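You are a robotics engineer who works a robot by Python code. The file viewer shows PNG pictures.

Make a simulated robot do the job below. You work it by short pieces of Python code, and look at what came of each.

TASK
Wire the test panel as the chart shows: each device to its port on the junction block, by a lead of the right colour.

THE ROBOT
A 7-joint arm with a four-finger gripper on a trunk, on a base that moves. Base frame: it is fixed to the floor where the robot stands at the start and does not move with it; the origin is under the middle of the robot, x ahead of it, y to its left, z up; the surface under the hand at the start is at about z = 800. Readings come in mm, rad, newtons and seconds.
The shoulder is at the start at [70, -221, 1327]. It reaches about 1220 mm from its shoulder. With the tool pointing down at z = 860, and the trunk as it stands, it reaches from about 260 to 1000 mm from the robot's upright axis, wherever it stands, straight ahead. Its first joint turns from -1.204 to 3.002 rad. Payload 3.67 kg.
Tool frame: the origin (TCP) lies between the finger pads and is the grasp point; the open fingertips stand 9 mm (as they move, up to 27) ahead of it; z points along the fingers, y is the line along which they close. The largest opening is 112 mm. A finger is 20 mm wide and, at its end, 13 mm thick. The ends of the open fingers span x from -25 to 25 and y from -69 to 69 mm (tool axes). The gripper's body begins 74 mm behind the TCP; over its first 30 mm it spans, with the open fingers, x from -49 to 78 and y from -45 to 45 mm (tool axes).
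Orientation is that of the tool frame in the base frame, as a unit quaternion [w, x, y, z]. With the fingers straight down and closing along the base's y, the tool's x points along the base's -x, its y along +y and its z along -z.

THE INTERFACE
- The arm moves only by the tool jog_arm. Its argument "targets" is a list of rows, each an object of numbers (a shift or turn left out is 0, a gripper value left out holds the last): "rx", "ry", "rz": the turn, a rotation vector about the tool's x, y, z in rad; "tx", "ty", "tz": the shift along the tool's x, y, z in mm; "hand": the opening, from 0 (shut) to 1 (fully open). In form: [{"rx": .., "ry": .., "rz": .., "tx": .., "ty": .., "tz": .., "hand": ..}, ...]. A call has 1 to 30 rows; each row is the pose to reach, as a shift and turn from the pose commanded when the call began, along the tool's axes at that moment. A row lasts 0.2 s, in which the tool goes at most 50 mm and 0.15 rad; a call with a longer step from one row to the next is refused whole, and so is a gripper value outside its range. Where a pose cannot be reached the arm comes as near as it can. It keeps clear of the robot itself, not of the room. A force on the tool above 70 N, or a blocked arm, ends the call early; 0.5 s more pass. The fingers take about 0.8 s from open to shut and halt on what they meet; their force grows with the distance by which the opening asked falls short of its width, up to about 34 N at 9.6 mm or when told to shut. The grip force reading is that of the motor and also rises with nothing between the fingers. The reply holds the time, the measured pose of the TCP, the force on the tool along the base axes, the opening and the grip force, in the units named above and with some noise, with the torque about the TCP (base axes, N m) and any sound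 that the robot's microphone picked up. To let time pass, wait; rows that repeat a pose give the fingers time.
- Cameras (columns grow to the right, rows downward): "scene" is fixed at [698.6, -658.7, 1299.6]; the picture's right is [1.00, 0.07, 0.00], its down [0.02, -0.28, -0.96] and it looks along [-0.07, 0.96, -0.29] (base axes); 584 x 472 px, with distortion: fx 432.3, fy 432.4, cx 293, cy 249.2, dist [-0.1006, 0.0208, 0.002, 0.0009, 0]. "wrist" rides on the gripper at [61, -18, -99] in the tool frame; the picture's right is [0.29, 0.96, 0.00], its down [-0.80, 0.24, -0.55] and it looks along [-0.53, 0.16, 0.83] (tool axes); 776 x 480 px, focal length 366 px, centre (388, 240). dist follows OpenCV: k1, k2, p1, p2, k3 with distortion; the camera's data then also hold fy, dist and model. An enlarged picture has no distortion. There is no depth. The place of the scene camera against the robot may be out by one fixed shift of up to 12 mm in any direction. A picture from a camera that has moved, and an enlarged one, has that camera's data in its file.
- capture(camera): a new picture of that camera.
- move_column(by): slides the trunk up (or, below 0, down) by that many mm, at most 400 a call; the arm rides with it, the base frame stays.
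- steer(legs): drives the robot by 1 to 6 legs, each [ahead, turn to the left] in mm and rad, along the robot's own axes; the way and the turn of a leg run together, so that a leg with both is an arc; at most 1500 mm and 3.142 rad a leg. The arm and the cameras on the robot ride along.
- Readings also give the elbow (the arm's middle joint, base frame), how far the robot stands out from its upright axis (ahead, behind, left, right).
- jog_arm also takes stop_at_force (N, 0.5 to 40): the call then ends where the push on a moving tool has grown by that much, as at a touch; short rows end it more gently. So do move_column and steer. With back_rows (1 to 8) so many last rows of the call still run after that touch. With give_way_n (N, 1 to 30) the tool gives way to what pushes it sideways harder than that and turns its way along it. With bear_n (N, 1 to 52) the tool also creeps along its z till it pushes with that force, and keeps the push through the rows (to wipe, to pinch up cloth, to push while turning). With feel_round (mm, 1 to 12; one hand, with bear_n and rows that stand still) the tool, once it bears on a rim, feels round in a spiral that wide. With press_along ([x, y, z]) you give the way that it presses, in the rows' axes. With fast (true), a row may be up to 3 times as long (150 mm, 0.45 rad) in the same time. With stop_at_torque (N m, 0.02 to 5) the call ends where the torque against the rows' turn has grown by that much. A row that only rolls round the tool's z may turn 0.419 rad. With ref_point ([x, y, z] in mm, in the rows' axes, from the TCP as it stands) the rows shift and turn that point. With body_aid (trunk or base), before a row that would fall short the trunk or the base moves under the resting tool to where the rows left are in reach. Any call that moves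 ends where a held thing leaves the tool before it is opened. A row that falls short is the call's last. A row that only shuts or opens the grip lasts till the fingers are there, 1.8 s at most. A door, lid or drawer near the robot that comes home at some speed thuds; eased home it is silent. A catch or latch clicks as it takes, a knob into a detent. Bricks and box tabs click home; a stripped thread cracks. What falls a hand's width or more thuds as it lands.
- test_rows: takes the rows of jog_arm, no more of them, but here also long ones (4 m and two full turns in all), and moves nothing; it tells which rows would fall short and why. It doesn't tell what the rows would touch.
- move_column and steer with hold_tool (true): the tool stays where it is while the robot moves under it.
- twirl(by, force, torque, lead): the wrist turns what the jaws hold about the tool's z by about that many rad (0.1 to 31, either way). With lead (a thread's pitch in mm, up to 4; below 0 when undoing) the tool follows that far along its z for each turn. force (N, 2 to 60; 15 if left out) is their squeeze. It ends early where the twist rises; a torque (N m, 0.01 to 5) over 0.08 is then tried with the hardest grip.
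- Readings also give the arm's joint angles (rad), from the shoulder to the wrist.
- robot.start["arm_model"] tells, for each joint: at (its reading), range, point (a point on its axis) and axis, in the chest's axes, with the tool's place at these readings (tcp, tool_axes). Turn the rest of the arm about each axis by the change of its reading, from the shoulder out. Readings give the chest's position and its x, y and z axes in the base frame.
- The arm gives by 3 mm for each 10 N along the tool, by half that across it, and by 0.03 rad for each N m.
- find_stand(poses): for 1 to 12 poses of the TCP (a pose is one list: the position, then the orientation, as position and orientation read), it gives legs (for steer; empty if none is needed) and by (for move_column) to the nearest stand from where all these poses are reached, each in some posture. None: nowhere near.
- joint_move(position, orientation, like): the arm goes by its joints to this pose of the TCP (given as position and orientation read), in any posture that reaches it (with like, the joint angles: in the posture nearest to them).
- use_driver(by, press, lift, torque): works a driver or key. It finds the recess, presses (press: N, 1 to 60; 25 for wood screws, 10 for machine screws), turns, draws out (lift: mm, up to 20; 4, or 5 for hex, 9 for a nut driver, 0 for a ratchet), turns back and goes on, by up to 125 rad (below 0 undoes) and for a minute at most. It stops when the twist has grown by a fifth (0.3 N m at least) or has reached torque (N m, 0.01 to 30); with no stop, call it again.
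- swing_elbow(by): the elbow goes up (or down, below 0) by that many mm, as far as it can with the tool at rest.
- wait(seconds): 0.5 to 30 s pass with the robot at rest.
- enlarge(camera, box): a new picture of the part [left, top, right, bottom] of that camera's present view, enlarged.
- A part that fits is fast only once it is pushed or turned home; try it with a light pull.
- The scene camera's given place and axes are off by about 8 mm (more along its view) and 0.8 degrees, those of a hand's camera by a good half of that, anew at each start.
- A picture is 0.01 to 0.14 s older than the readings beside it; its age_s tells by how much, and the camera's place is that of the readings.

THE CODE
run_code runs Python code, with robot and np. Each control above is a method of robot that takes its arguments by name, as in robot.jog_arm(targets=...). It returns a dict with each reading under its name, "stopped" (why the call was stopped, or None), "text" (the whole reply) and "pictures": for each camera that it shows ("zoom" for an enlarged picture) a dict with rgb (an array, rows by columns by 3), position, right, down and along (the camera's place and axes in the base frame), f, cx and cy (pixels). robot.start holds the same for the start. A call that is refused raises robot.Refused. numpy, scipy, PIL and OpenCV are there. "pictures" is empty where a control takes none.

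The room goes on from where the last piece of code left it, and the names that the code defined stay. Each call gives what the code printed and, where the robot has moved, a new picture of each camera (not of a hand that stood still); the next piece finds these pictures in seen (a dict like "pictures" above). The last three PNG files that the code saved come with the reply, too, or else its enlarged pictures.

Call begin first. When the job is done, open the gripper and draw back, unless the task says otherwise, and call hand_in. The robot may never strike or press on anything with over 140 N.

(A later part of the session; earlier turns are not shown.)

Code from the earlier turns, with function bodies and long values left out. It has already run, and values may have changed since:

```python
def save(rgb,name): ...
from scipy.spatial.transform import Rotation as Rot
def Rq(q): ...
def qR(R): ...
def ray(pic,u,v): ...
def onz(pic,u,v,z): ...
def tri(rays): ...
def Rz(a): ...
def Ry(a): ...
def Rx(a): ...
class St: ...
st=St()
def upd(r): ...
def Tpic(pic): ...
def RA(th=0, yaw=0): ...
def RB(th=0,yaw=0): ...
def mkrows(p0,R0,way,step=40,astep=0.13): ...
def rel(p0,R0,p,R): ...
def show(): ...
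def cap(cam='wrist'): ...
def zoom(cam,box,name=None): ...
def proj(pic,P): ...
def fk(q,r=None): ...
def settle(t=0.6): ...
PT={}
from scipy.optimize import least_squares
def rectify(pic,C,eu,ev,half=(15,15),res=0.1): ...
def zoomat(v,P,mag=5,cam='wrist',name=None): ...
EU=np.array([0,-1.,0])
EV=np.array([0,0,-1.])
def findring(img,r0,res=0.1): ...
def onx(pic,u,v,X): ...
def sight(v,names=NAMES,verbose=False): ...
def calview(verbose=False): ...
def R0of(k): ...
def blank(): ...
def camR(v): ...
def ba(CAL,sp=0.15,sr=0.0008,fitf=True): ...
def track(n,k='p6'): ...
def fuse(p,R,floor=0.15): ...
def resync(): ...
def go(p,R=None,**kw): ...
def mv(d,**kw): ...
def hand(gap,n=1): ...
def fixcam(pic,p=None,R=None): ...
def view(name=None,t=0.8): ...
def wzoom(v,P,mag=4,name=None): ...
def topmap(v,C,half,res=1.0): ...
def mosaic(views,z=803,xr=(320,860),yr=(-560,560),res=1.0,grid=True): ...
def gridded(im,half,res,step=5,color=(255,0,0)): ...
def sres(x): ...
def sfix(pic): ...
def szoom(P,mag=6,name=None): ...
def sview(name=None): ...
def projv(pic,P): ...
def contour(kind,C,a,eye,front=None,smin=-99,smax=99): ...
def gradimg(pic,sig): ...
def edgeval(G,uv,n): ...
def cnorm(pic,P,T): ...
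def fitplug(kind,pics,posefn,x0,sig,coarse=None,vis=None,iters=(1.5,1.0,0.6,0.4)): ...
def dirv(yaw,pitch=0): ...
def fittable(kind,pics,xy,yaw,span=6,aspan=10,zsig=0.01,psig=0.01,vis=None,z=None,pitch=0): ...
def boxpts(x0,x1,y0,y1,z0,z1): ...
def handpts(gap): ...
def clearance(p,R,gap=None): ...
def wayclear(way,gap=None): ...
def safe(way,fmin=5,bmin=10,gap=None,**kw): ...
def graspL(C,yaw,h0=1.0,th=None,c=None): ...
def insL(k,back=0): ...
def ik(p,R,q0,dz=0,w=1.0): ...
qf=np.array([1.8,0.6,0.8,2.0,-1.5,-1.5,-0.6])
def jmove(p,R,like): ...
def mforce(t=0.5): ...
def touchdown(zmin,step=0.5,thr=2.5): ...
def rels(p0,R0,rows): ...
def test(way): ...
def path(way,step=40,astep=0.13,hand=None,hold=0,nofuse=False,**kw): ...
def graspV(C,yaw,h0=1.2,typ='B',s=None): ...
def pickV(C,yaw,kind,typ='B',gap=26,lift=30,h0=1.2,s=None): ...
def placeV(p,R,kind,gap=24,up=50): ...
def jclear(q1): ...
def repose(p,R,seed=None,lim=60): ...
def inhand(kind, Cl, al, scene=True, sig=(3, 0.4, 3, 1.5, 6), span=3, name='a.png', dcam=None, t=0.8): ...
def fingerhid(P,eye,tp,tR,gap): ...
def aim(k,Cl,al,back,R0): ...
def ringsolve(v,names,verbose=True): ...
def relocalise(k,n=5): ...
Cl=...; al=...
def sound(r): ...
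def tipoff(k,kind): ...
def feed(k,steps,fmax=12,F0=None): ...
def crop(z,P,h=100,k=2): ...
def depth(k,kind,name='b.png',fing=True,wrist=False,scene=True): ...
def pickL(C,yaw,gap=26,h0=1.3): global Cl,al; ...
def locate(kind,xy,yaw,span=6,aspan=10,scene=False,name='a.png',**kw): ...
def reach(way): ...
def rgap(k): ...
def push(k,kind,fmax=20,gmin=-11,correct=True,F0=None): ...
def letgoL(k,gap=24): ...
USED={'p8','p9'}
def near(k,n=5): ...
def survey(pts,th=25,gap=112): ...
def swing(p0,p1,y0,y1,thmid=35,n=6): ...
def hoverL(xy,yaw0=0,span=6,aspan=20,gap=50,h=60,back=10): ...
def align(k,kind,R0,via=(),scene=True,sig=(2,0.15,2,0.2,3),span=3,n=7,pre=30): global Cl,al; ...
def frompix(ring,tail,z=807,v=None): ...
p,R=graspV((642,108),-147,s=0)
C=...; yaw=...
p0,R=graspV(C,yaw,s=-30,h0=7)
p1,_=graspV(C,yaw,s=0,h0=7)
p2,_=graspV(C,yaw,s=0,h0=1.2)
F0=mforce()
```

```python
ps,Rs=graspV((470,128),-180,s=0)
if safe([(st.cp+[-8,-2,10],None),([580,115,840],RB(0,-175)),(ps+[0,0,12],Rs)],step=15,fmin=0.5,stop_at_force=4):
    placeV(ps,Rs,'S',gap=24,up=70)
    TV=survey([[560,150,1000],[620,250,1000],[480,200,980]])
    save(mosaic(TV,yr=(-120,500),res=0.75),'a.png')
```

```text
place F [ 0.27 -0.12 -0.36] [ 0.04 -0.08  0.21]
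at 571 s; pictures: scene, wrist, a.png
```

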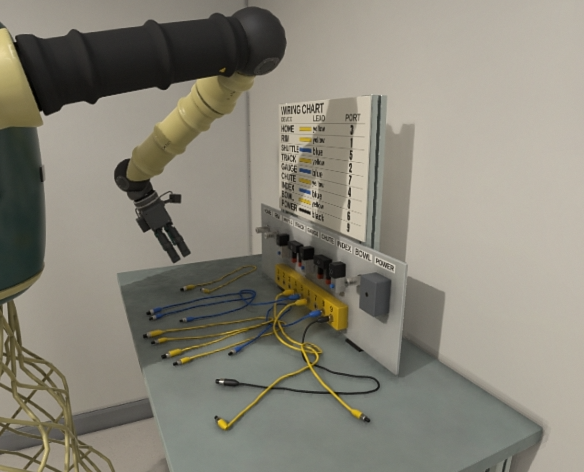

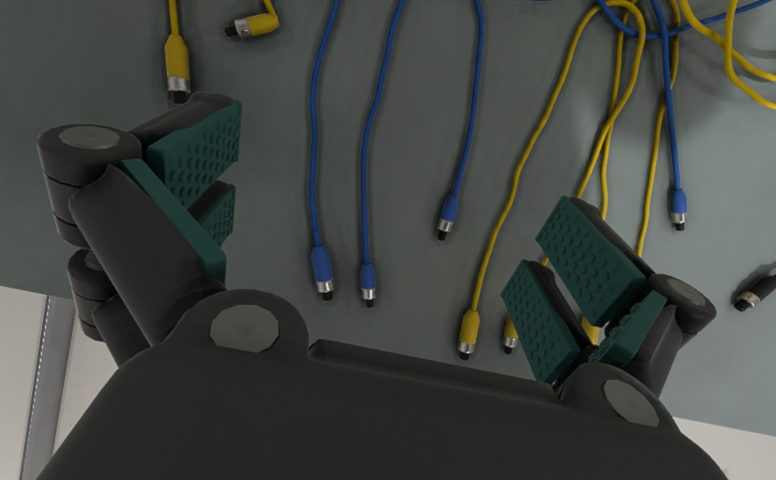

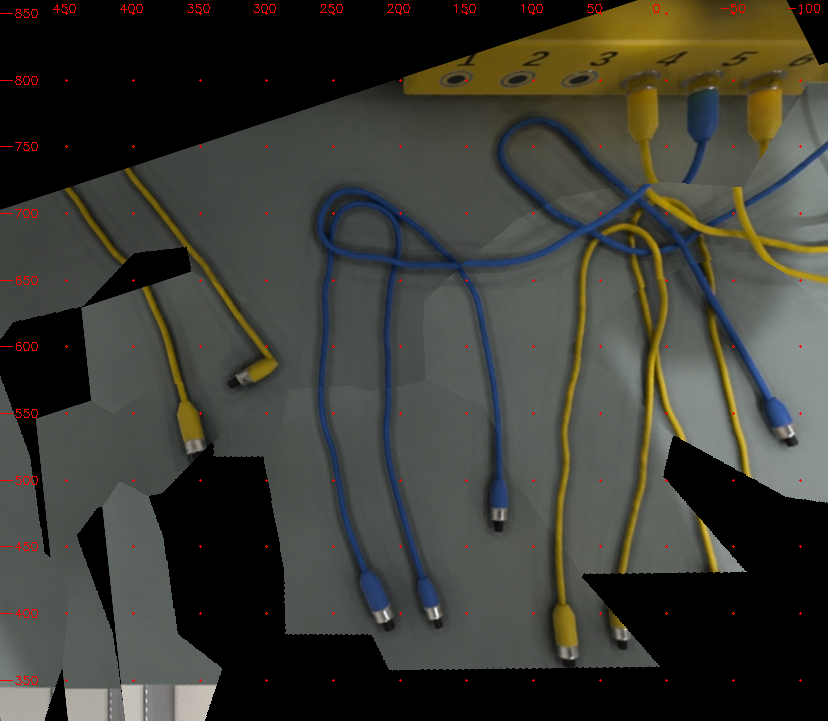

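```python
TH=70; CB=20.5
def findswing(p0,p1,y0,y1,pre=(),post=()):
    for thm in (40,50,30,60,20):
        way=list(pre)+swing(p0,p1,y0,y1,thm)
        if 'every row is in reach' in test(way+list(post))['text']: print('swing tilt',thm); return way
    print('no swing',test(way+list(post))['text']); return None
pg,Rg=graspL((394,210),205)
way=findswing([620,150,980],pg+[0,0,110],0,205,post=[(pg,Rg)])
if way and safe(way,gap=60,astep=0.1):
    res=hoverL((394,210),205,span=8,aspan=13,gap=60,h=45,back=0); show()
```

```text
swing tilt 40
plug [398.03 212.48 203.6  806.9    0.  ] sd [0.06 0.06 0.2  0.01 0.01] GOOD
p [427.31 224.52 879.  ] z [-0.85 -0.4  -0.35] x [-0.31 -0.14  0.94] F [ 0.17 -0.1   0.  ] gap 60.3 gf 0.1 q [ 1.33 -0.18  1.04  1.25 -0.65 -1.78  0.9 ] t 584.7
at 585 s; pictures: scene, wrist, a.png
```

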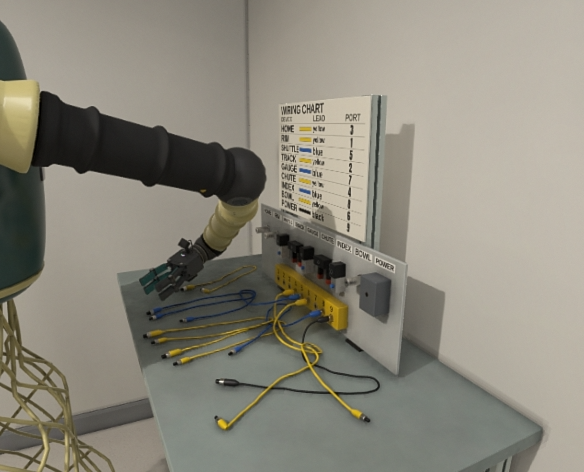

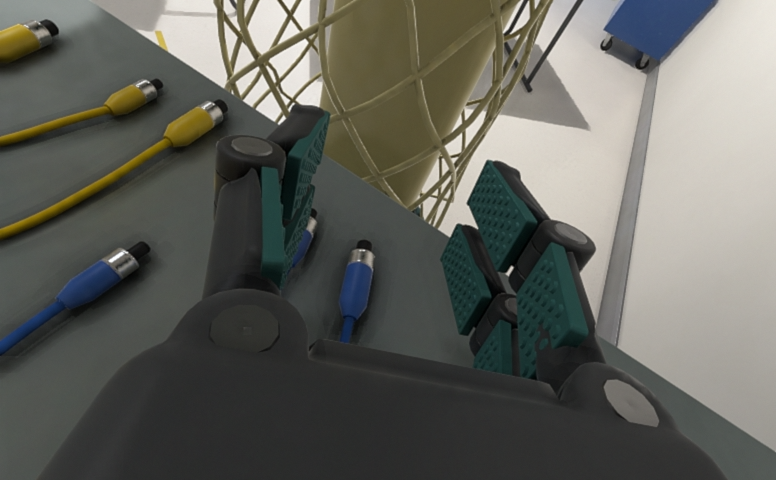

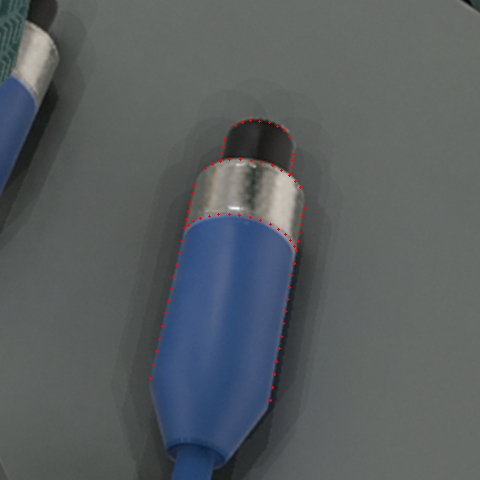

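```python
C,yaw=res
if reach([graspL(C,yaw)]) and pickL(C,yaw,gap=24):
    p0=st.cp+[0,0,70]
    way=findswing(p0,[610,140,970],yaw,0,pre=[(p0,None)],post=[([650,-49,940],RA(TH,0)),insL('p7')])
    if way: ok=safe(way+[([640,-49,950],RA(TH,0))],step=25,astep=0.1,stop_at_force=5); show()
z=szoom([620,100,850],2.5,'b.png')
```

```text
down [-0.19  0.85  0.02]
closed [ 0.04  0.07 -0.45] 13.4 33.3
lifted [-0.14  0.12  0.03] 13.4
swing tilt 40
p [640.19 -49.76 950.3 ] z [ 0.94 -0.   -0.34] x [ 0.34 -0.    0.94] F [ 0.11  0.4  -0.4 ] gap 13.4 gf 33.3 q [1.82 0.13 0.49 2.24 0.18 1.65 2.68] t 612.4
at 612 s; pictures: scene, wrist, b.png
```

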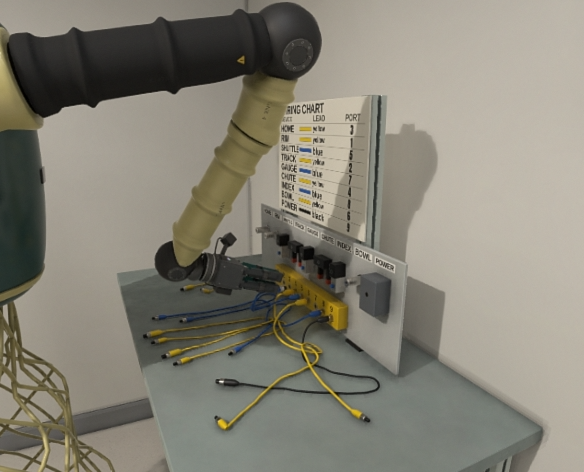

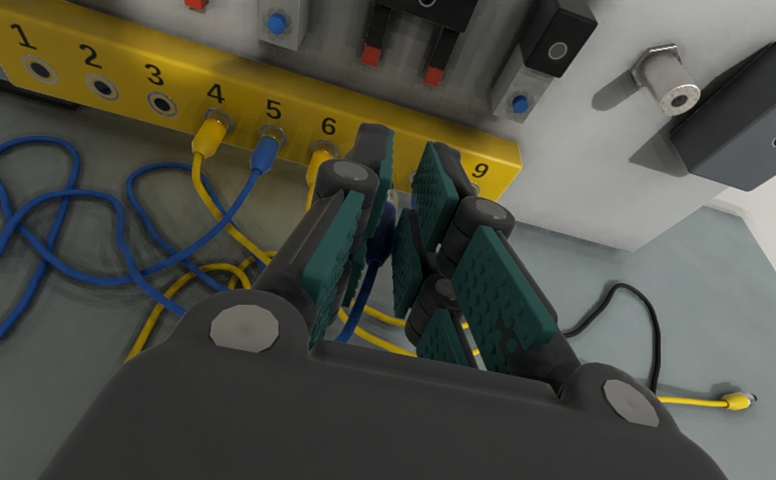

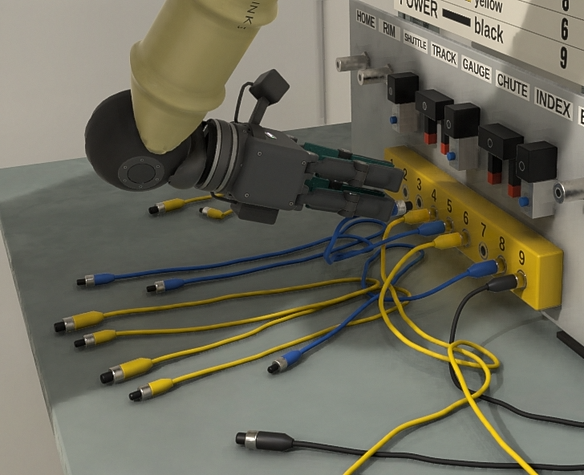

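```python
relocalise('p7',10)
align('p7','L',RA(TH,-0.24),via=[([690,-49,915],RA(TH,0))],pre=15,n=3)
```

```text
ring INDEX [0.18 0.6 ] 3.88 0.04 True
  ring p3 [-1.46  1.6 ] 5.17 0.07 True
  ring BOWL [0.51 0.63] 3.85 0.04 True
  ring p2 [-1.83  1.64] 5.17 0.07 True
  ring p1 [-2.23  1.67] 5.17 0.07 True
  pose corr [ 1.34 -0.18  0.11 -0.41 -0.5  -1.72] sd [0.11 0.19 0.18 0.46 1.44 0.82] n 5
  pose corr [0. 0. 0. 0. 0. 0.] sd [1.  1.  1.  1.5 1.5 1.5] n 0
inhand d(along,left,up,yaw,pitch) [0.6  0.03 0.14 0.02 0.2 ] sd [0.11 0.07 0.11 0.16 0.7 ]
Cl [-12.02  -0.03  44.43] al [ 0.35 -0.    0.94] tip off [-5.45  0.18  0.04] axis [ 1. -0.  0.]
at 619 s; pictures: scene, wrist, a.png
```

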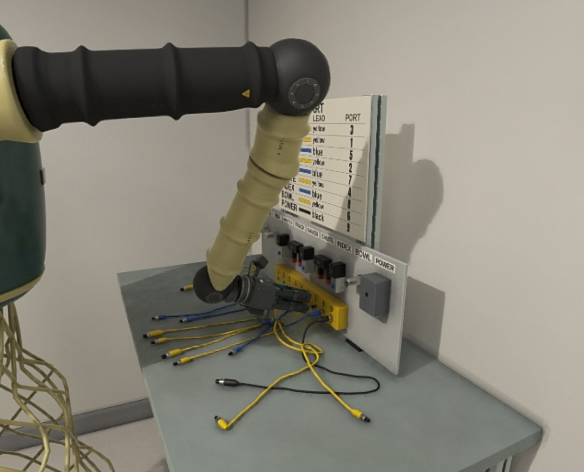

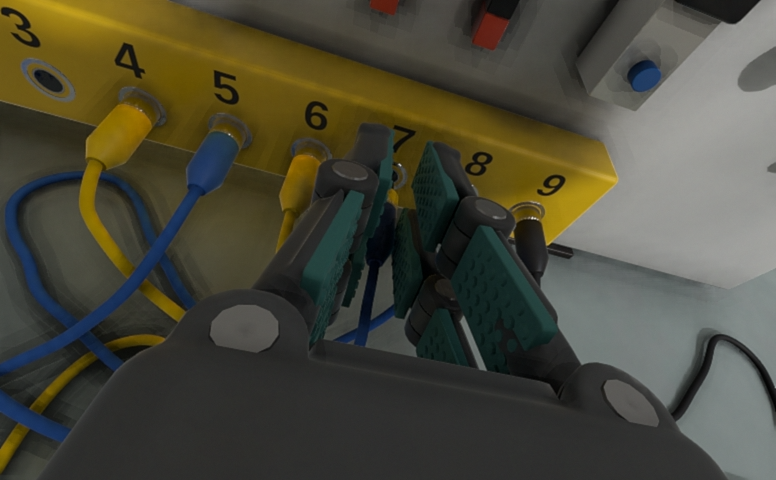

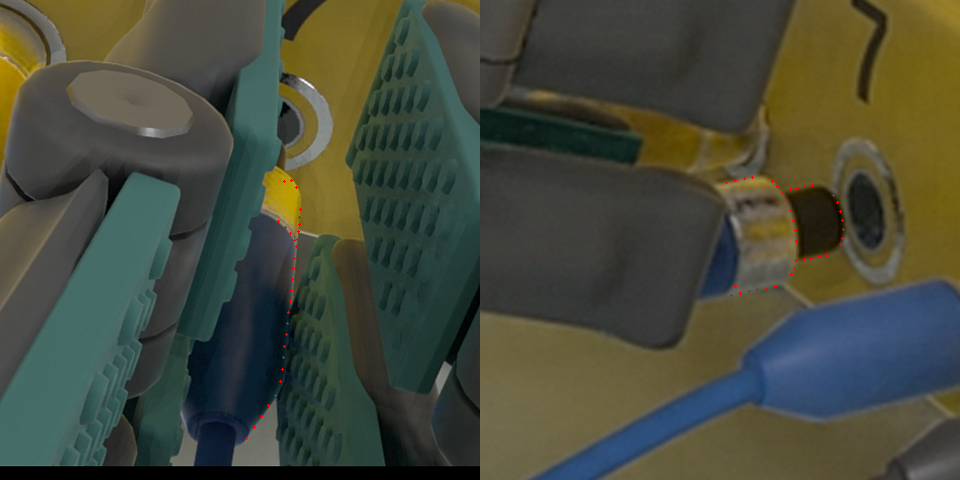

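```python
if push('p7','L'):
    letgoL('p7',gap=22); USED.add('p7')
    TV=survey([[630,-20,1000],[640,170,1000],[500,160,980],[480,-20,960]])
    save(mosaic(TV,yr=(-250,450),res=0.75),'a.png')
```

```text
9.5:(-0.3,0.2,0.1) 8.0:(-0.6,-1.6,0.6) 6.5:(-2.3,-1.3,1.0) 5.0:(-3.8,-1.4,0.5) 3.5:(-5.3,-2.1,1.1) 2.0:(-7.1,-1.4,1.0) 0.5:(-9.4,-2.0,1.3) -1.0:(-9.7,-1.1,0.9) -2.5:(-11.8,-1.6,1.4) -4.0:(-8.7,-1.2,0.4)['heard: snap'] -5.5:(-11.7,-1.5,1.0) -2.5:(-4.1,-1.6,0.5) 0.5:(1.6,-0.9,0.2) 1.5:(4.6,0.4,0.8) -1.5:(-2.9,-1.0,1.3) -3.1:(-4.9,0.1,-1.0) -4.0:(-7.6,-0.8,1.5) -2.5:(-5.4,-0.3,1.2)
SNAPPED, pull 4.6
p7 true gap [-0.21 -0.   -0.06  0.04 -0.23] sd [0.15 0.05 0.14 0.3  0.41]
at 652 s; pictures: scene, wrist, b.png, a.png
```

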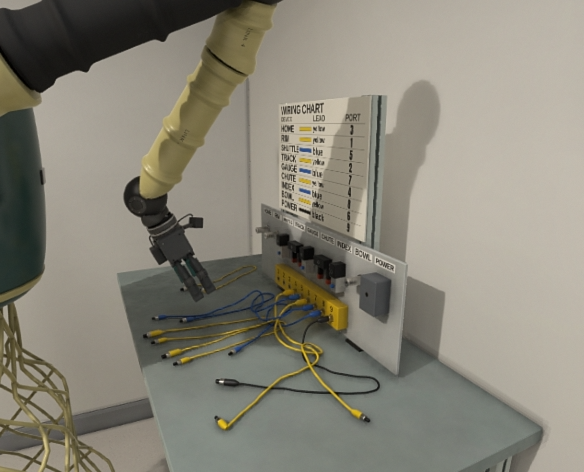

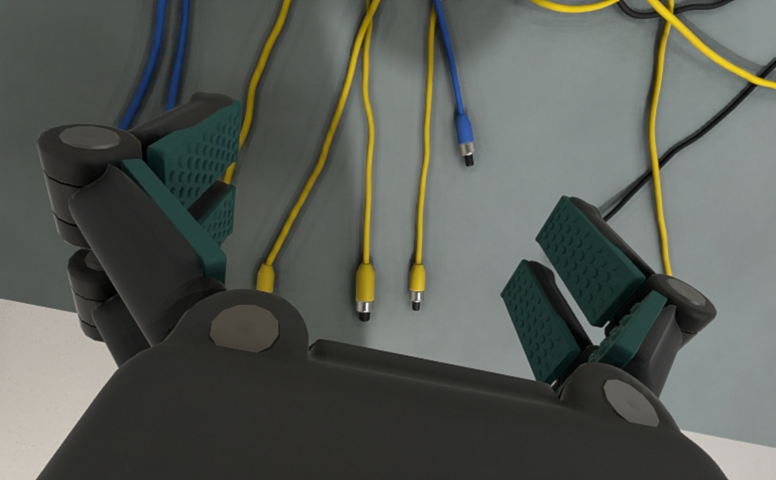

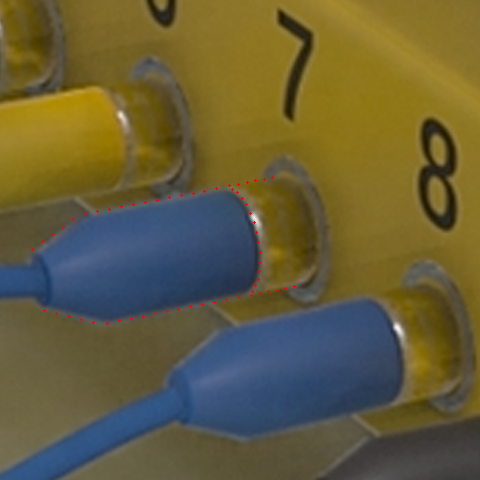

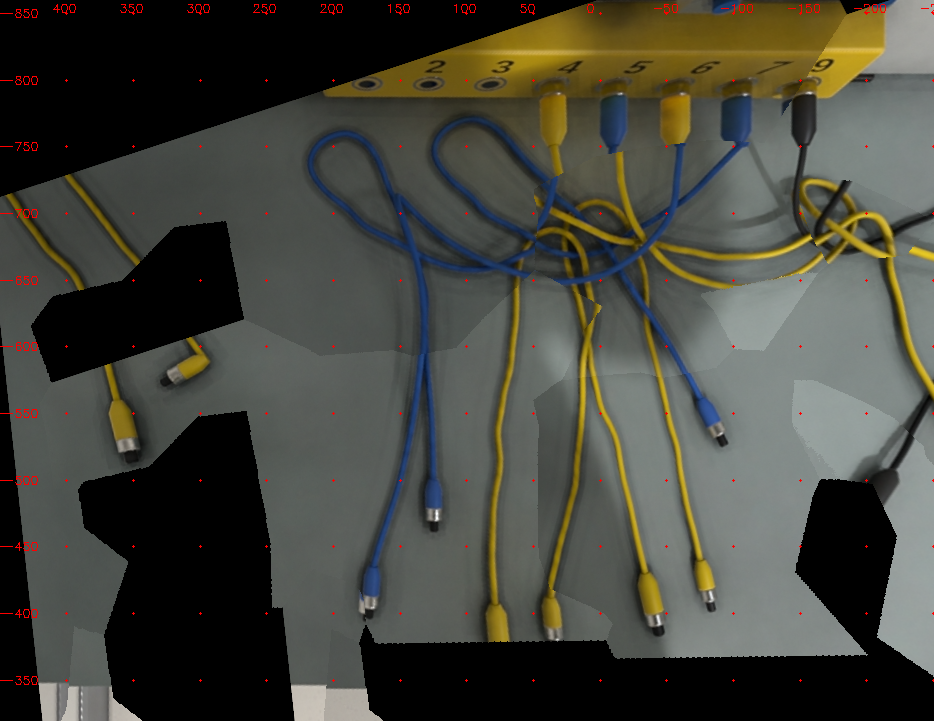

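```python
def fetchBack(xy,yaw0,k,start,end,gap=24):
    pg,Rg=graspL(xy,yaw0)
    way=findswing(start,pg+[0,0,110],0,yaw0,post=[(pg,Rg)])
    if not(way and safe(way,gap=60,astep=0.1)): return False
    res=hoverL(xy,yaw0,span=8,aspan=13,gap=60,h=45,back=0)
    if res is None or not st.good: return False
    C,yaw=res
    if not(reach([graspL(C,yaw)]) and pickL(C,yaw,gap=gap)): return False
    p0=st.cp+[0,0,60]; Y=PT[k][1]
    way=findswing(p0,end,yaw,0,pre=[(p0,None)],post=[([650,Y,930],RA(TH,0)),insL(k)])
    if not way: return False
    ok=safe(way+[([650,Y,930],RA(TH,0))],step=25,astep=0.1,stop_at_force=5); show(); return ok
if fetchBack((370,76),183,'p1',[600,0,980],[600,200,940]):
    align('p1','L',RA(TH,-0.24))
z=szoom([620,100,850],2.5,'b.png')
```

```text
swing tilt 40
plug [369.71  78.4  186.37 806.9    0.  ] sd [0.06 0.06 0.18 0.01 0.01] GOOD
down [0.08 0.12 0.14]
closed [-0.42 -0.14 -0.23] 14.1 34.2
lifted [0.26 0.06 0.08] 14.1
swing tilt 40
p [650.16 178.31 928.7 ] z [ 0.94 -0.   -0.34] x [ 0.34 -0.    0.94] F [ 0.56 -0.44 -0.7 ] gap 14.1 gf 34.2 q [ 1.68 -0.14  0.78  1.93  0.42  1.66  2.49] t 685.9
  pose corr [0. 0. 0. 0. 0. 0.] sd [1.  1.  1.  1.5 1.5 1.5] n 0
inhand d(along,left,up,yaw,pitch) [-1.09 -0.17  0.84  0.1  -0.16] sd [0.12 0.07 0.13 0.17 0.69]
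Cl [-11.93   0.17  42.6 ] al [ 0.34 -0.    0.94] tip off [-7.06 -0.14  0.84] axis [ 1. -0. -0.]
at 691 s; pictures: scene, wrist, a.png, b.png
```

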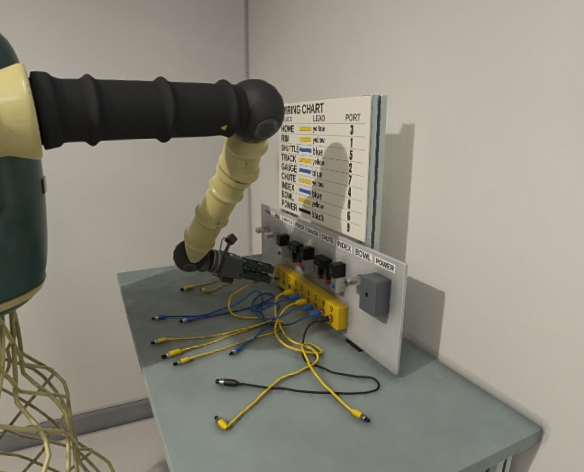

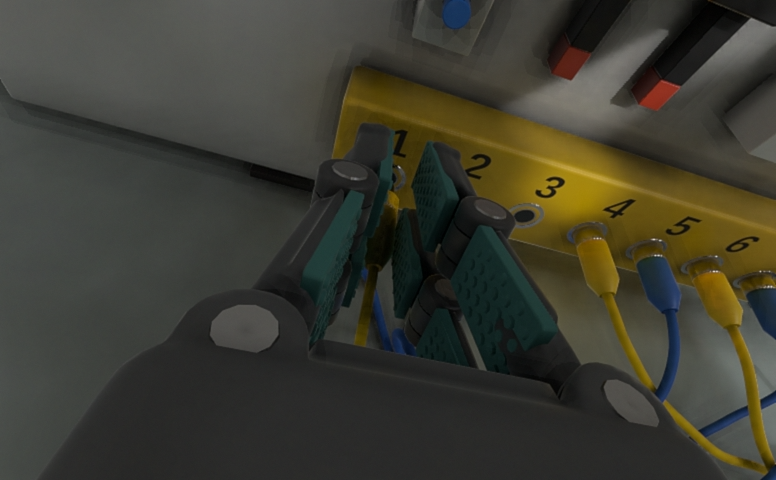

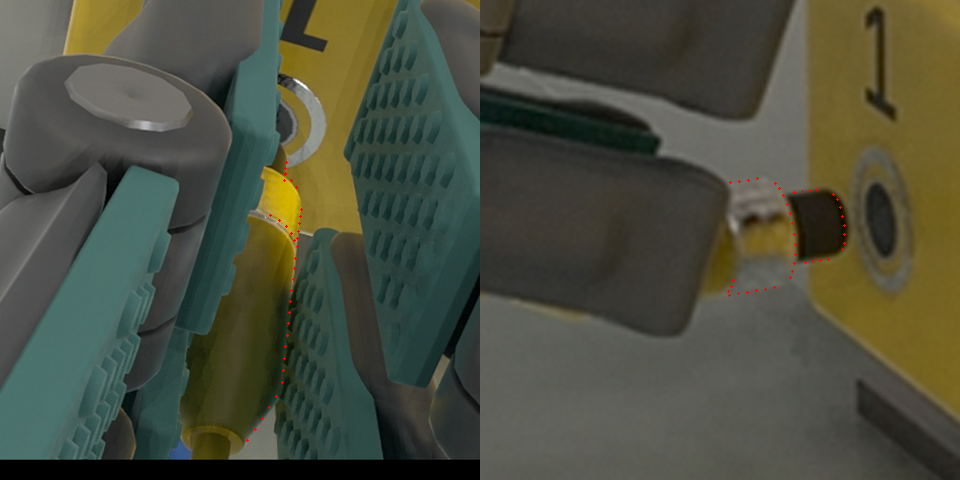

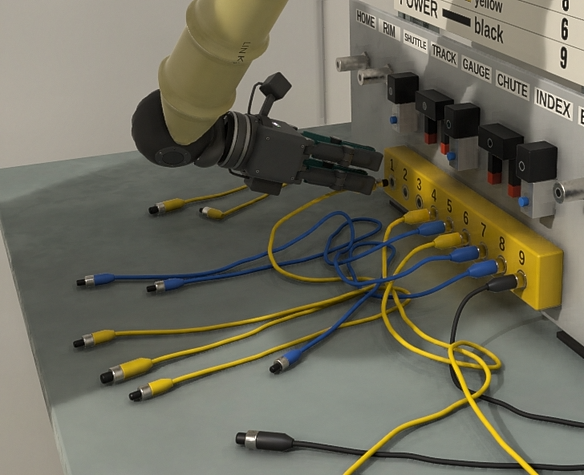

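```python
def ringsolve(v,names,verbose=True):
    obs=[]
    for k in names:
        u,w=proj(v,PT[k])
        if not(12<u<764 and 12<w<340): continue
        ring=PT[k]+R0of(k)*np.array([[0,np.cos(t),np.sin(t)] for t in np.linspace(0,6.28,8,endpoint=False)])
        z=wzoom(v,PT[k],4); c,r,rms,s=findring(rectify(z,PT[k],EU,EV,half=(11,11)),R0of(k))
        ok=rms<0.13 and abs(r-R0of(k))<0.3 and s>0.3
        if verbose and ok: print('  ring',k,c,round(r,2),round(rms,2),ok)
        if ok:
            d=PT[k]+c[0]*EU+c[1]*EV-v['position']; obs.append((k,d/np.linalg.norm(d)))
    def res(x):
        out=[x[:3]/1.0,x[3:]/1.5]; Re=Rot.from_rotvec(x[3:]*1e-3).as_matrix()
        for k,d in obs:
            e=PT[k]-(v['tp']+x[:3]+Re@(v['position']-v['tp'])); out.append(np.cross(Re@d,e)/0.08)
        return np.concatenate(out)
    f=least_squares(res,np.zeros(6),loss='soft_l1',f_scale=2); sd=np.sqrt(np.diag(np.linalg.inv(f.jac.T@f.jac)))
    if verbose: print('  pose corr',f.x,'sd',sd,'n',len(obs))
    return f.x,len(obs)
relocalise('p1',4); Cl,al=inhand('L',Cl,al,sig=(2,0.15,2,0.2,3),span=2,t=0); o=tipoff('p1','L'); print(o)
if np.hypot(o[1],o[2])<2.5 and push('p1','L'): letgoL('p1',gap=22); USED.add('p1')
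```

```text
ring p3 [0.58 0.56] 5.16 0.11 True
  pose corr [ 0.38  0.28  0.18 -0.01 -0.04  0.1 ] sd [0.66 0.5  0.63 1.49 1.5  1.49] n 1
inhand d(along,left,up,yaw,pitch) [ 0.02 -0.08 -0.46 -0.01 -1.  ] sd [0.11 0.06 0.13 0.15 0.66]
[-6.62  0.03  0.43]
9.5:(0.6,-0.5,-0.2) 8.0:(-0.5,1.3,0.6) 6.5:(-1.4,0.0,1.1) 5.0:(-3.2,-1.0,1.0) 3.5:(-4.2,-0.3,1.3) 2.0:(-5.7,0.3,1.4) 0.5:(-7.6,-0.8,1.6) -1.0:(-9.1,-1.3,1.2) -2.5:(-11.9,-1.6,1.1) -4.0:(-8.5,-1.3,0.1)['heard: snap'] -5.5:(-9.2,-0.2,0.5) -2.5:(-4.1,-1.2,-0.1) 0.5:(1.7,-0.1,0.4) 1.5:(4.6,0.8,0.6) -1.5:(-0.1,-0.1,1.1) -4.3:(-6.5,0.4,1.5) -2.8:(-4.9,-0.2,1.1)
SNAPPED, pull 4.6
p1 true gap [ 0.05 -0.   -0.12  0.04  0.27] sd [0.17 0.05 0.16 0.3  0.46]
at 714 s; pictures: scene, wrist, a.png, b.png
```

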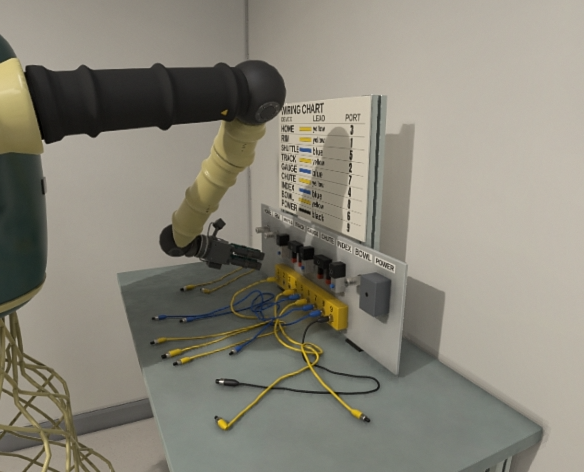

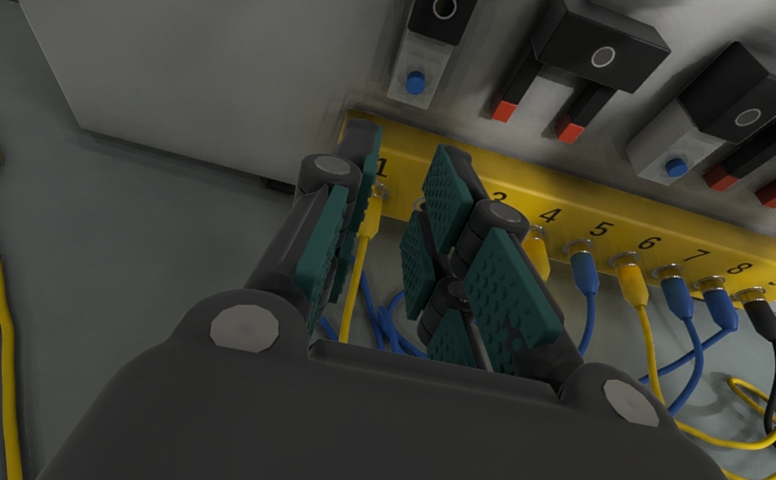

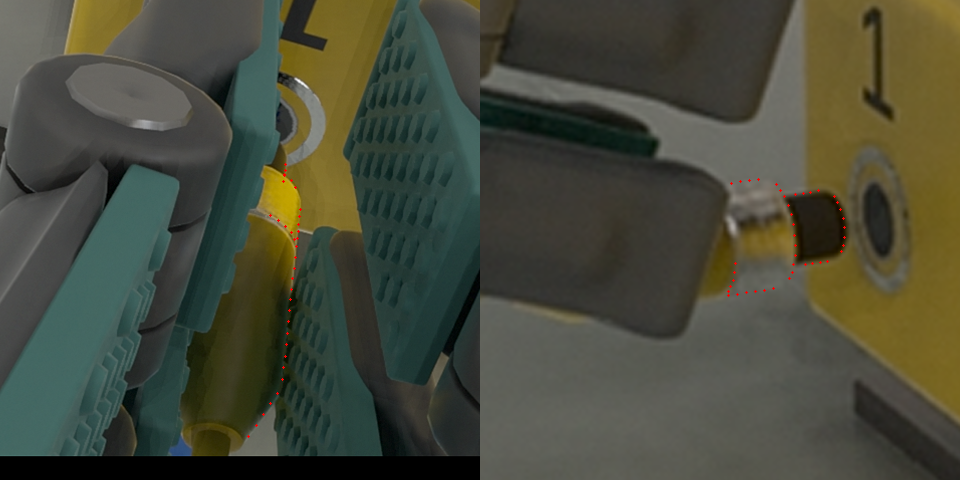

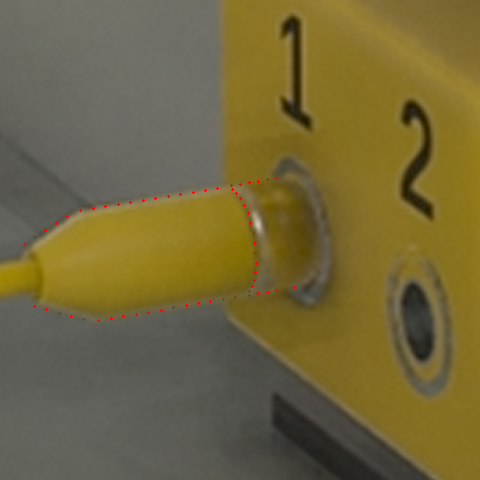

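```python
if fetchBack((391,-43),192,'p2',[600,0,990],[600,130,950]):
    relocalise('p2',6)
    align('p2','L',RA(TH,-0.24),via=[([690,140,915],RA(TH,0))],pre=15,n=2)
z=szoom([620,100,850],2.5,'b.png')
```

```text
swing tilt 40
plug [394.15 -40.5  193.23 806.9    0.  ] sd [0.06 0.06 0.21 0.01 0.01] GOOD
down [-0.07  0.36  0.29]
closed [0.3  0.23 0.51] 13.6 33.5
lifted [0.23 0.17 0.48] 13.6
swing tilt 40
p [648.47 140.37 929.5 ] z [ 0.94 -0.   -0.34] x [ 0.34 -0.    0.94] F [-0.09 -0.76 -1.1 ] gap 13.8 gf 33.7 q [ 1.75 -0.12  0.72  2.    0.42  1.65  2.57] t 748.6
  ring GAUGE [ 0.11 -0.  ] 3.85 0.05 True
  pose corr [ 0.05  0.07 -0.01 -0.    0.01  0.03] sd [0.82 0.59 0.31 1.48 1.48 1.46] n 1
  pose corr [0. 0. 0. 0. 0. 0.] sd [1.  1.  1.  1.5 1.5 1.5] n 0
inhand d(along,left,up,yaw,pitch) [-0.85 -0.11  1.11  0.21 -1.36] sd [0.12 0.07 0.12 0.2  0.67]
Cl [-11.6    0.11  42.73] al [ 0.32 -0.    0.95] tip off [-6.76  0.06  0.95] axis [ 1.    0.   -0.02]
at 754 s; pictures: scene, wrist, a.png, b.png
```

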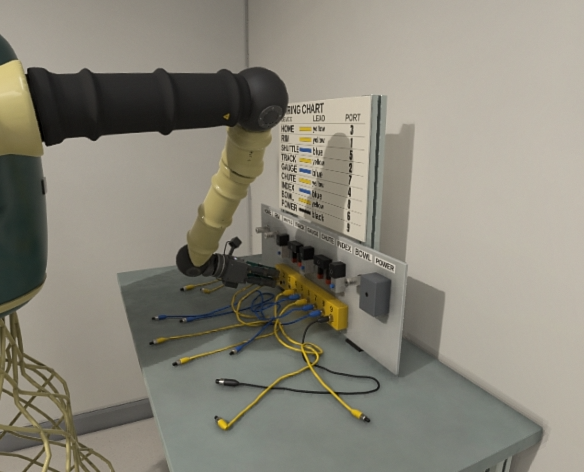

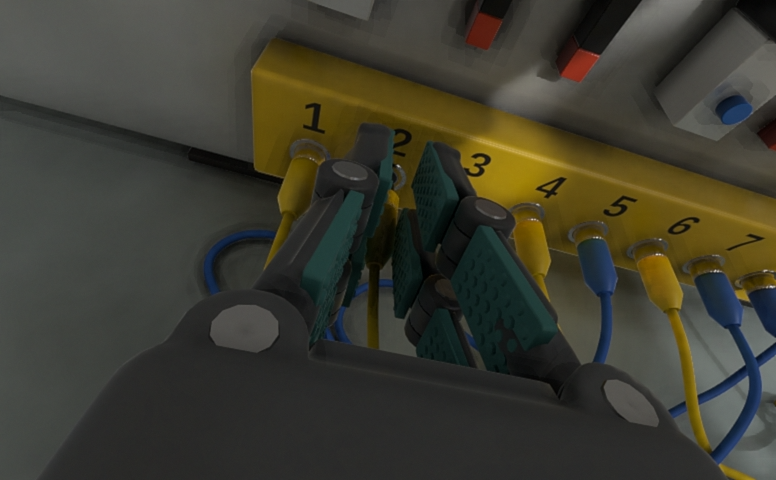

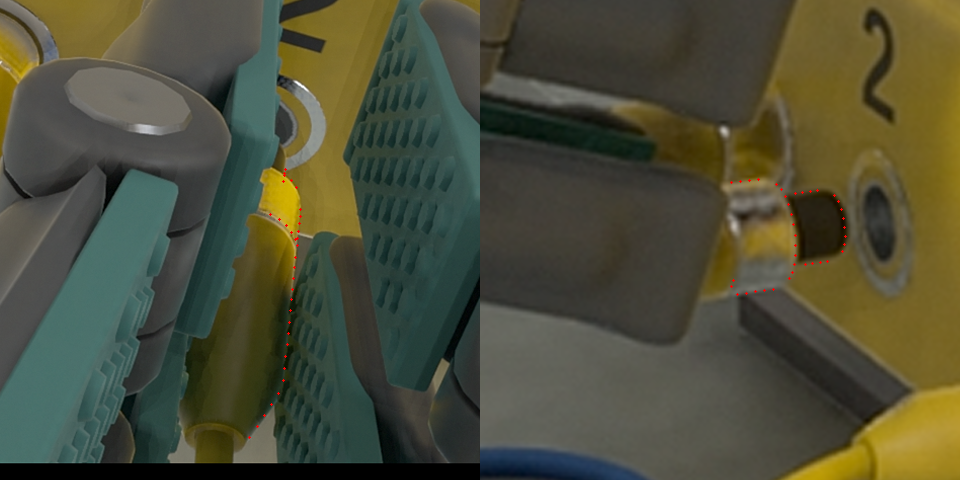

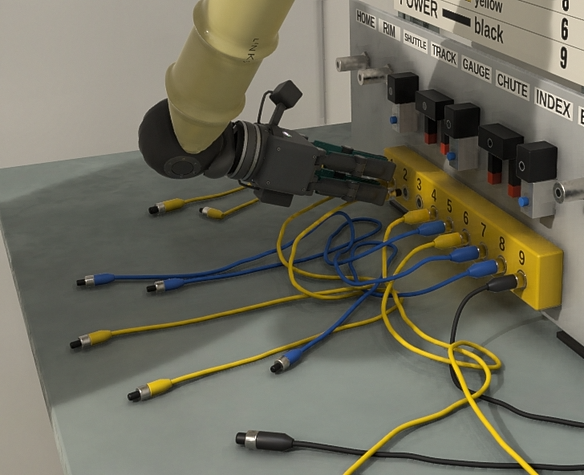

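```python
if push('p2','L'):
    letgoL('p2',gap=22); USED.add('p2')
    p,R=graspV((519,352),-167,s=2)
    if safe([([600,200,980],RA(30,0)),([540,330,950],RA(0,0)),(p+[0,0,70],R)],gap=70):
        C,yaw=locate('L',(519,352),-167,span=8,aspan=13); show()
```

```text
9.5:(0.1,-0.2,0.3) 8.0:(-0.8,-0.5,2.2) 6.5:(-2.0,-2.0,1.3) 5.0:(-3.3,-1.0,0.9) 3.5:(-5.3,-0.4,-0.1) 2.0:(-6.9,-2.0,0.3) 0.5:(-9.0,-1.9,0.8) -1.0:(-11.4,-2.6,0.8) -2.5:(-9.0,-2.5,-0.0) -4.0:(-8.5,-2.6,0.6)['heard: snap'] -5.5:(-10.3,-2.4,0.5) -2.5:(-4.2,-1.6,0.3) 0.5:(1.2,-1.1,0.8) 1.7:(5.0,-0.4,1.2) -1.3:(-1.7,0.4,1.8) -3.5:(-5.4,-0.1,1.4) -4.3:(-8.2,-1.8,1.7) -2.8:(-5.8,-0.5,1.0)
SNAPPED, pull 5.0
p2 true gap [-0.04 -0.   -0.05  0.03  0.08] sd [0.16 0.05 0.16 0.3  0.46]
plug [ 521.21  351.29 -166.18  806.9     0.  ] sd [0.05 0.06 0.17 0.01 0.01] GOOD
p [519.27 351.8  895.  ] z [ 0. -0. -1.] x [0.97 0.23 0.  ] F [ 0.2  -0.46  0.3 ] gap 69.4 gf 0.1 q [ 1.58 -0.19  1.17  1.59  1.58  1.17  1.55] t 782.0
at 782 s; pictures: scene, wrist, b.png, a.png
```

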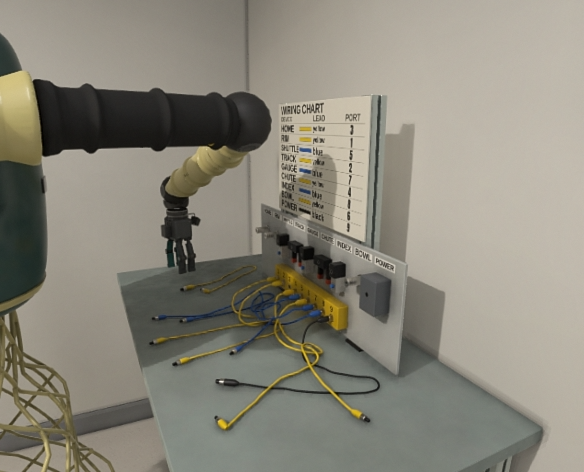

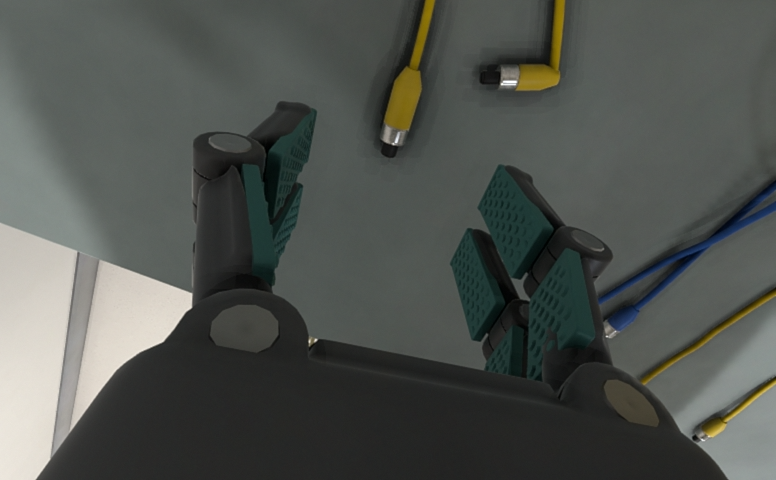

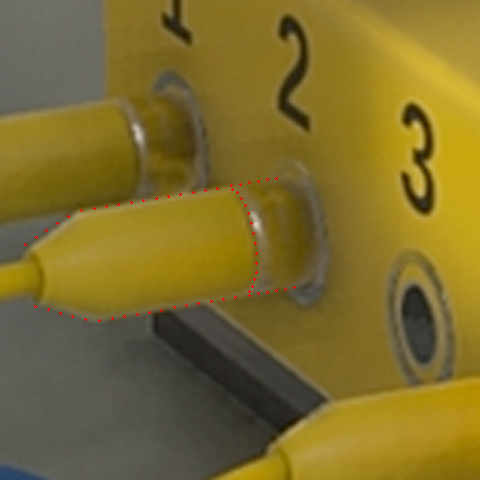

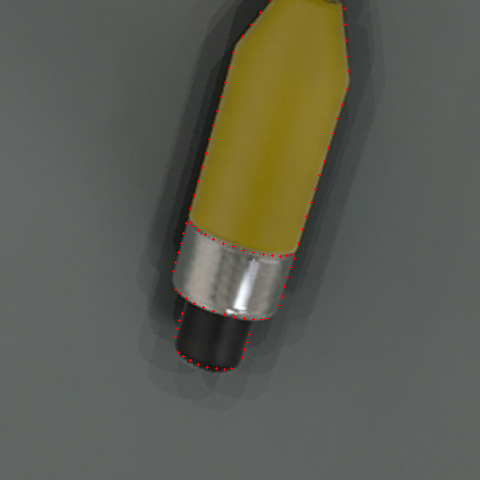

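```python
pg,Rg=graspL((385,270),200); print(ik(pg,Rg,qf))
if pickV(C,yaw,'L',gap=24,s=2,lift=10):
    ps,Rs=graspV((385,270),-160,s=2)
    if safe([([470,305,840],RB(0,-155)),(ps+[0,0,12],Rs)],step=15,astep=0.1,stop_at_force=4): placeV(ps,Rs,'L',gap=26,up=70)
    hand(70,3)
    TV=survey([[520,300,980]]); save(mosaic(TV,yr=(50,550),res=0.75),'a.png')
```

```text
(array([ 1.25, -0.25,  1.08,  1.11, -0.65, -1.77,  0.94]), np.float64(0.006028897237385689), np.float64(0.15231064750493678))
down F [-0.06 -0.37 -0.08] [-0.14  0.12  0.28]
gap 14.2 gf 33.7 F [0.41 0.15 0.28]
lifted gap 14.2 F [-0.07  0.11  0.03]
place F [-0.09 -0.25 -0.09] [-0.37  0.46 -0.11]
at 804 s; pictures: scene, wrist, a.png
```

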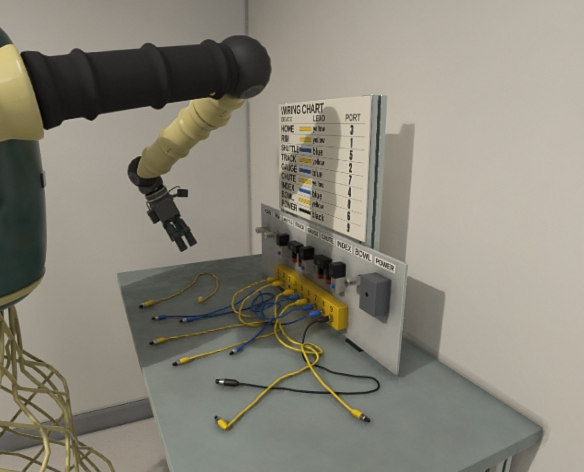

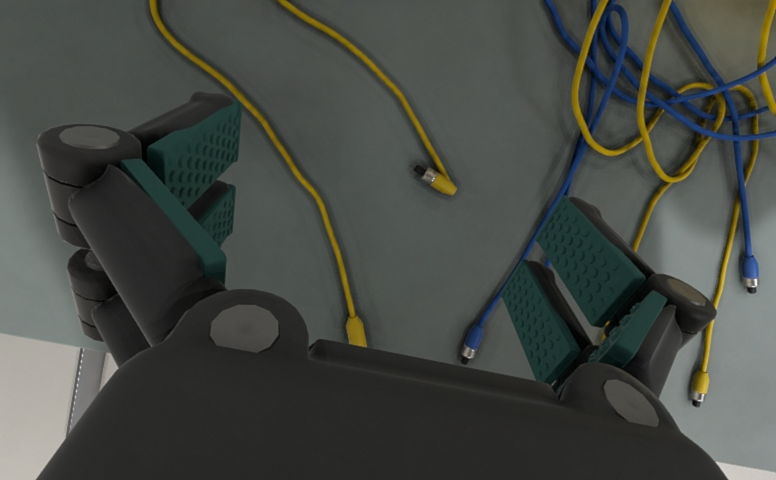

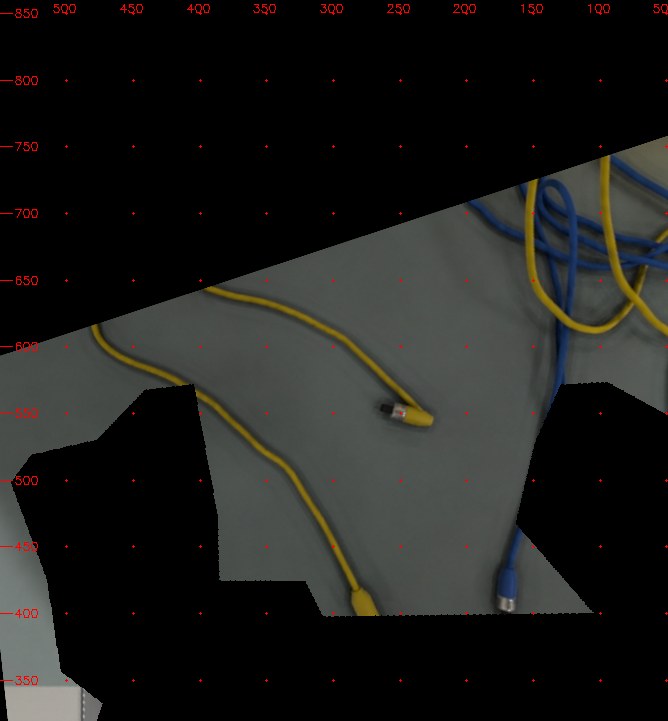

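```python
if fetchBack((385,268),203,'p3',[620,200,990],[620,200,960]):
    relocalise('p3',6)
    align('p3','L',RA(TH,-0.24),via=[([690,102,915],RA(TH,0))],pre=15,n=1)
z=szoom([620,150,850],2.5,'b.png')
```

```text
swing tilt 40
plug [385.69 269.26 204.72 806.9    0.  ] sd [0.06 0.06 0.18 0.01 0.01] GOOD
down [ 0.08 -0.09 -0.01]
closed [ 0.4  -0.14  0.17] 13.6 34.2
lifted [ 0.22  0.26 -0.07] 13.6
swing tilt 40
p [650.89 102.37 930.3 ] z [ 0.94 -0.   -0.34] x [0.34 0.01 0.94] F [ 0.61 -0.35  0.2 ] gap 13.7 gf 34.0 q [ 1.72 -0.04  0.71  2.05  0.35  1.67  2.54] t 841.1
  ring GAUGE [0.93 0.69] 3.87 0.05 True
  ring CHUTE [1.27 1.02] 3.86 0.05 True
  pose corr [ 0.63  0.41  0.38 -2.25 -0.21  0.87] sd [0.51 0.25 0.26 1.32 1.48 1.46] n 2
  pose corr [0. 0. 0. 0. 0. 0.] sd [1.  1.  1.  1.5 1.5 1.5] n 0
inhand d(along,left,up,yaw,pitch) [ 0.2  -0.18  0.39  0.03 -2.21] sd [0.1  0.07 0.11 0.16 0.64]
Cl [-11.92   0.18  43.96] al [ 0.31 -0.    0.95] tip off [-6.   -0.2  -0.02] axis [ 1.   -0.01 -0.04]
at 847 s; pictures: scene, wrist, a.png, b.png
```

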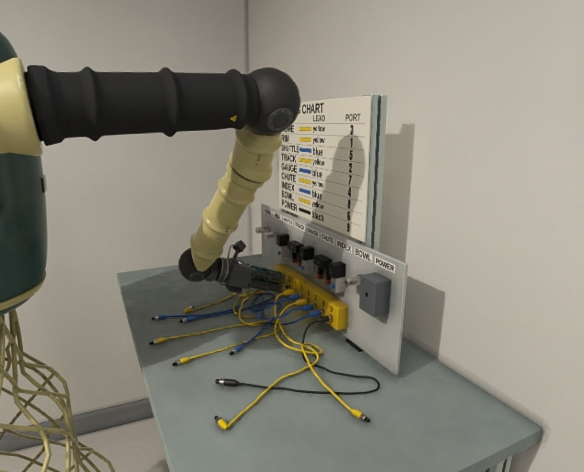

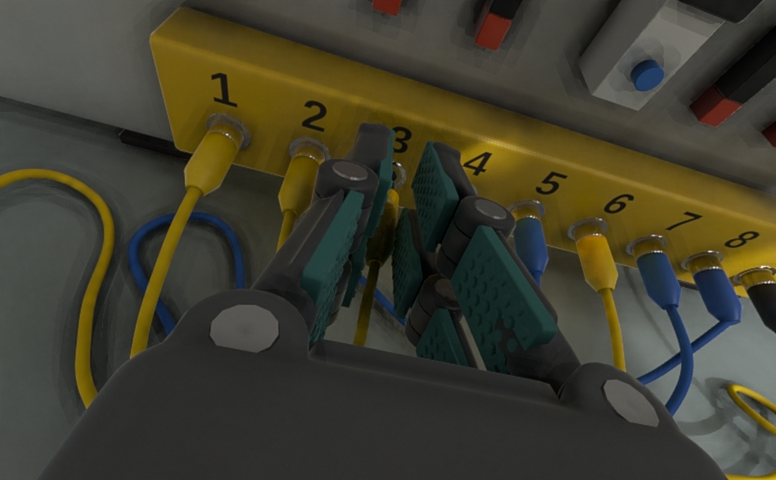

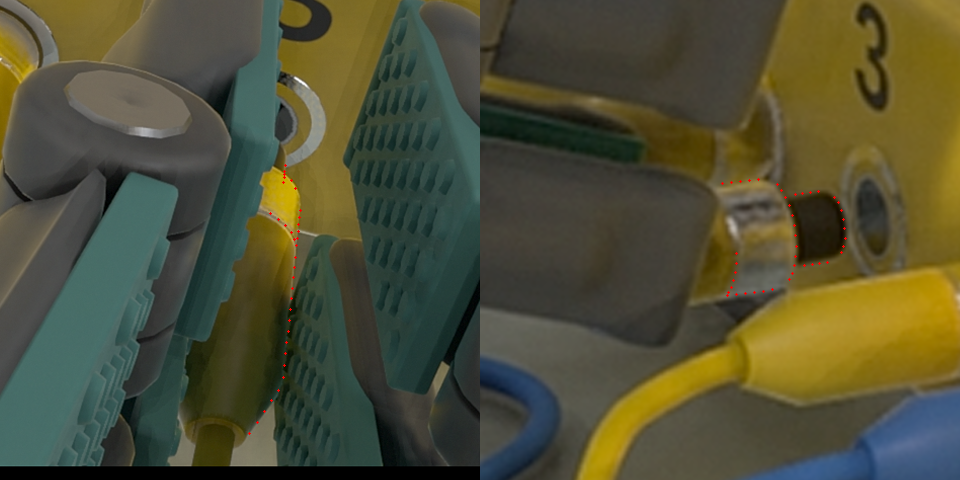

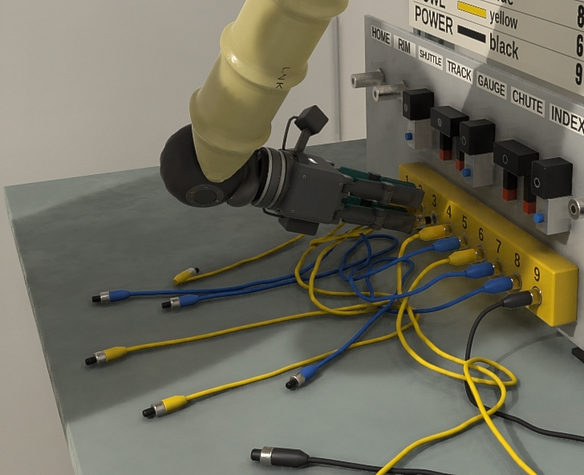

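```python
if push('p3','L'):
    letgoL('p3',gap=22); USED.add('p3')
    TV=survey([[640,100,1000],[640,300,1000],[520,260,980],[480,100,960],[480,-60,960],[630,-60,1000],[640,-330,1000],[520,-260,980]])
    save(mosaic(TV,yr=(-480,420),res=0.75),'a.png')
    z=szoom([830,30,1170],2.6); save(rectify(z,[815,25,1150],EU,EV,half=(400,170),res=0.7),'c.png')
```

```text
9.5:(0.1,0.0,-0.2) 8.0:(-0.4,-0.7,0.1) 6.5:(-2.3,-0.5,-2.1) 5.0:(-4.2,-0.2,-0.5) 3.5:(-5.8,-0.6,-0.3) 2.0:(-6.1,0.6,0.5) 0.5:(-8.7,-0.9,0.5) -1.0:(-11.0,-1.2,0.8) -2.5:(-11.6,-1.4,0.8) -4.0:(-9.0,-1.6,-0.6)['heard: snap'] -5.5:(-10.8,-0.7,0.2) -2.5:(-6.4,-1.0,0.0) 0.5:(2.1,1.9,-0.2) 1.3:(4.0,1.2,-2.1) -1.7:(-2.3,1.2,-2.3) -3.5:(-7.1,0.7,0.0) -2.0:(-3.0,1.4,-0.8)
SNAPPED, pull 4.0
p3 true gap [-0.03 -0.   -0.61  0.   -1.8 ] sd [0.16 0.05 0.17 0.3  0.48]
at 889 s; pictures: scene, wrist, b.png, a.png, c.png
```

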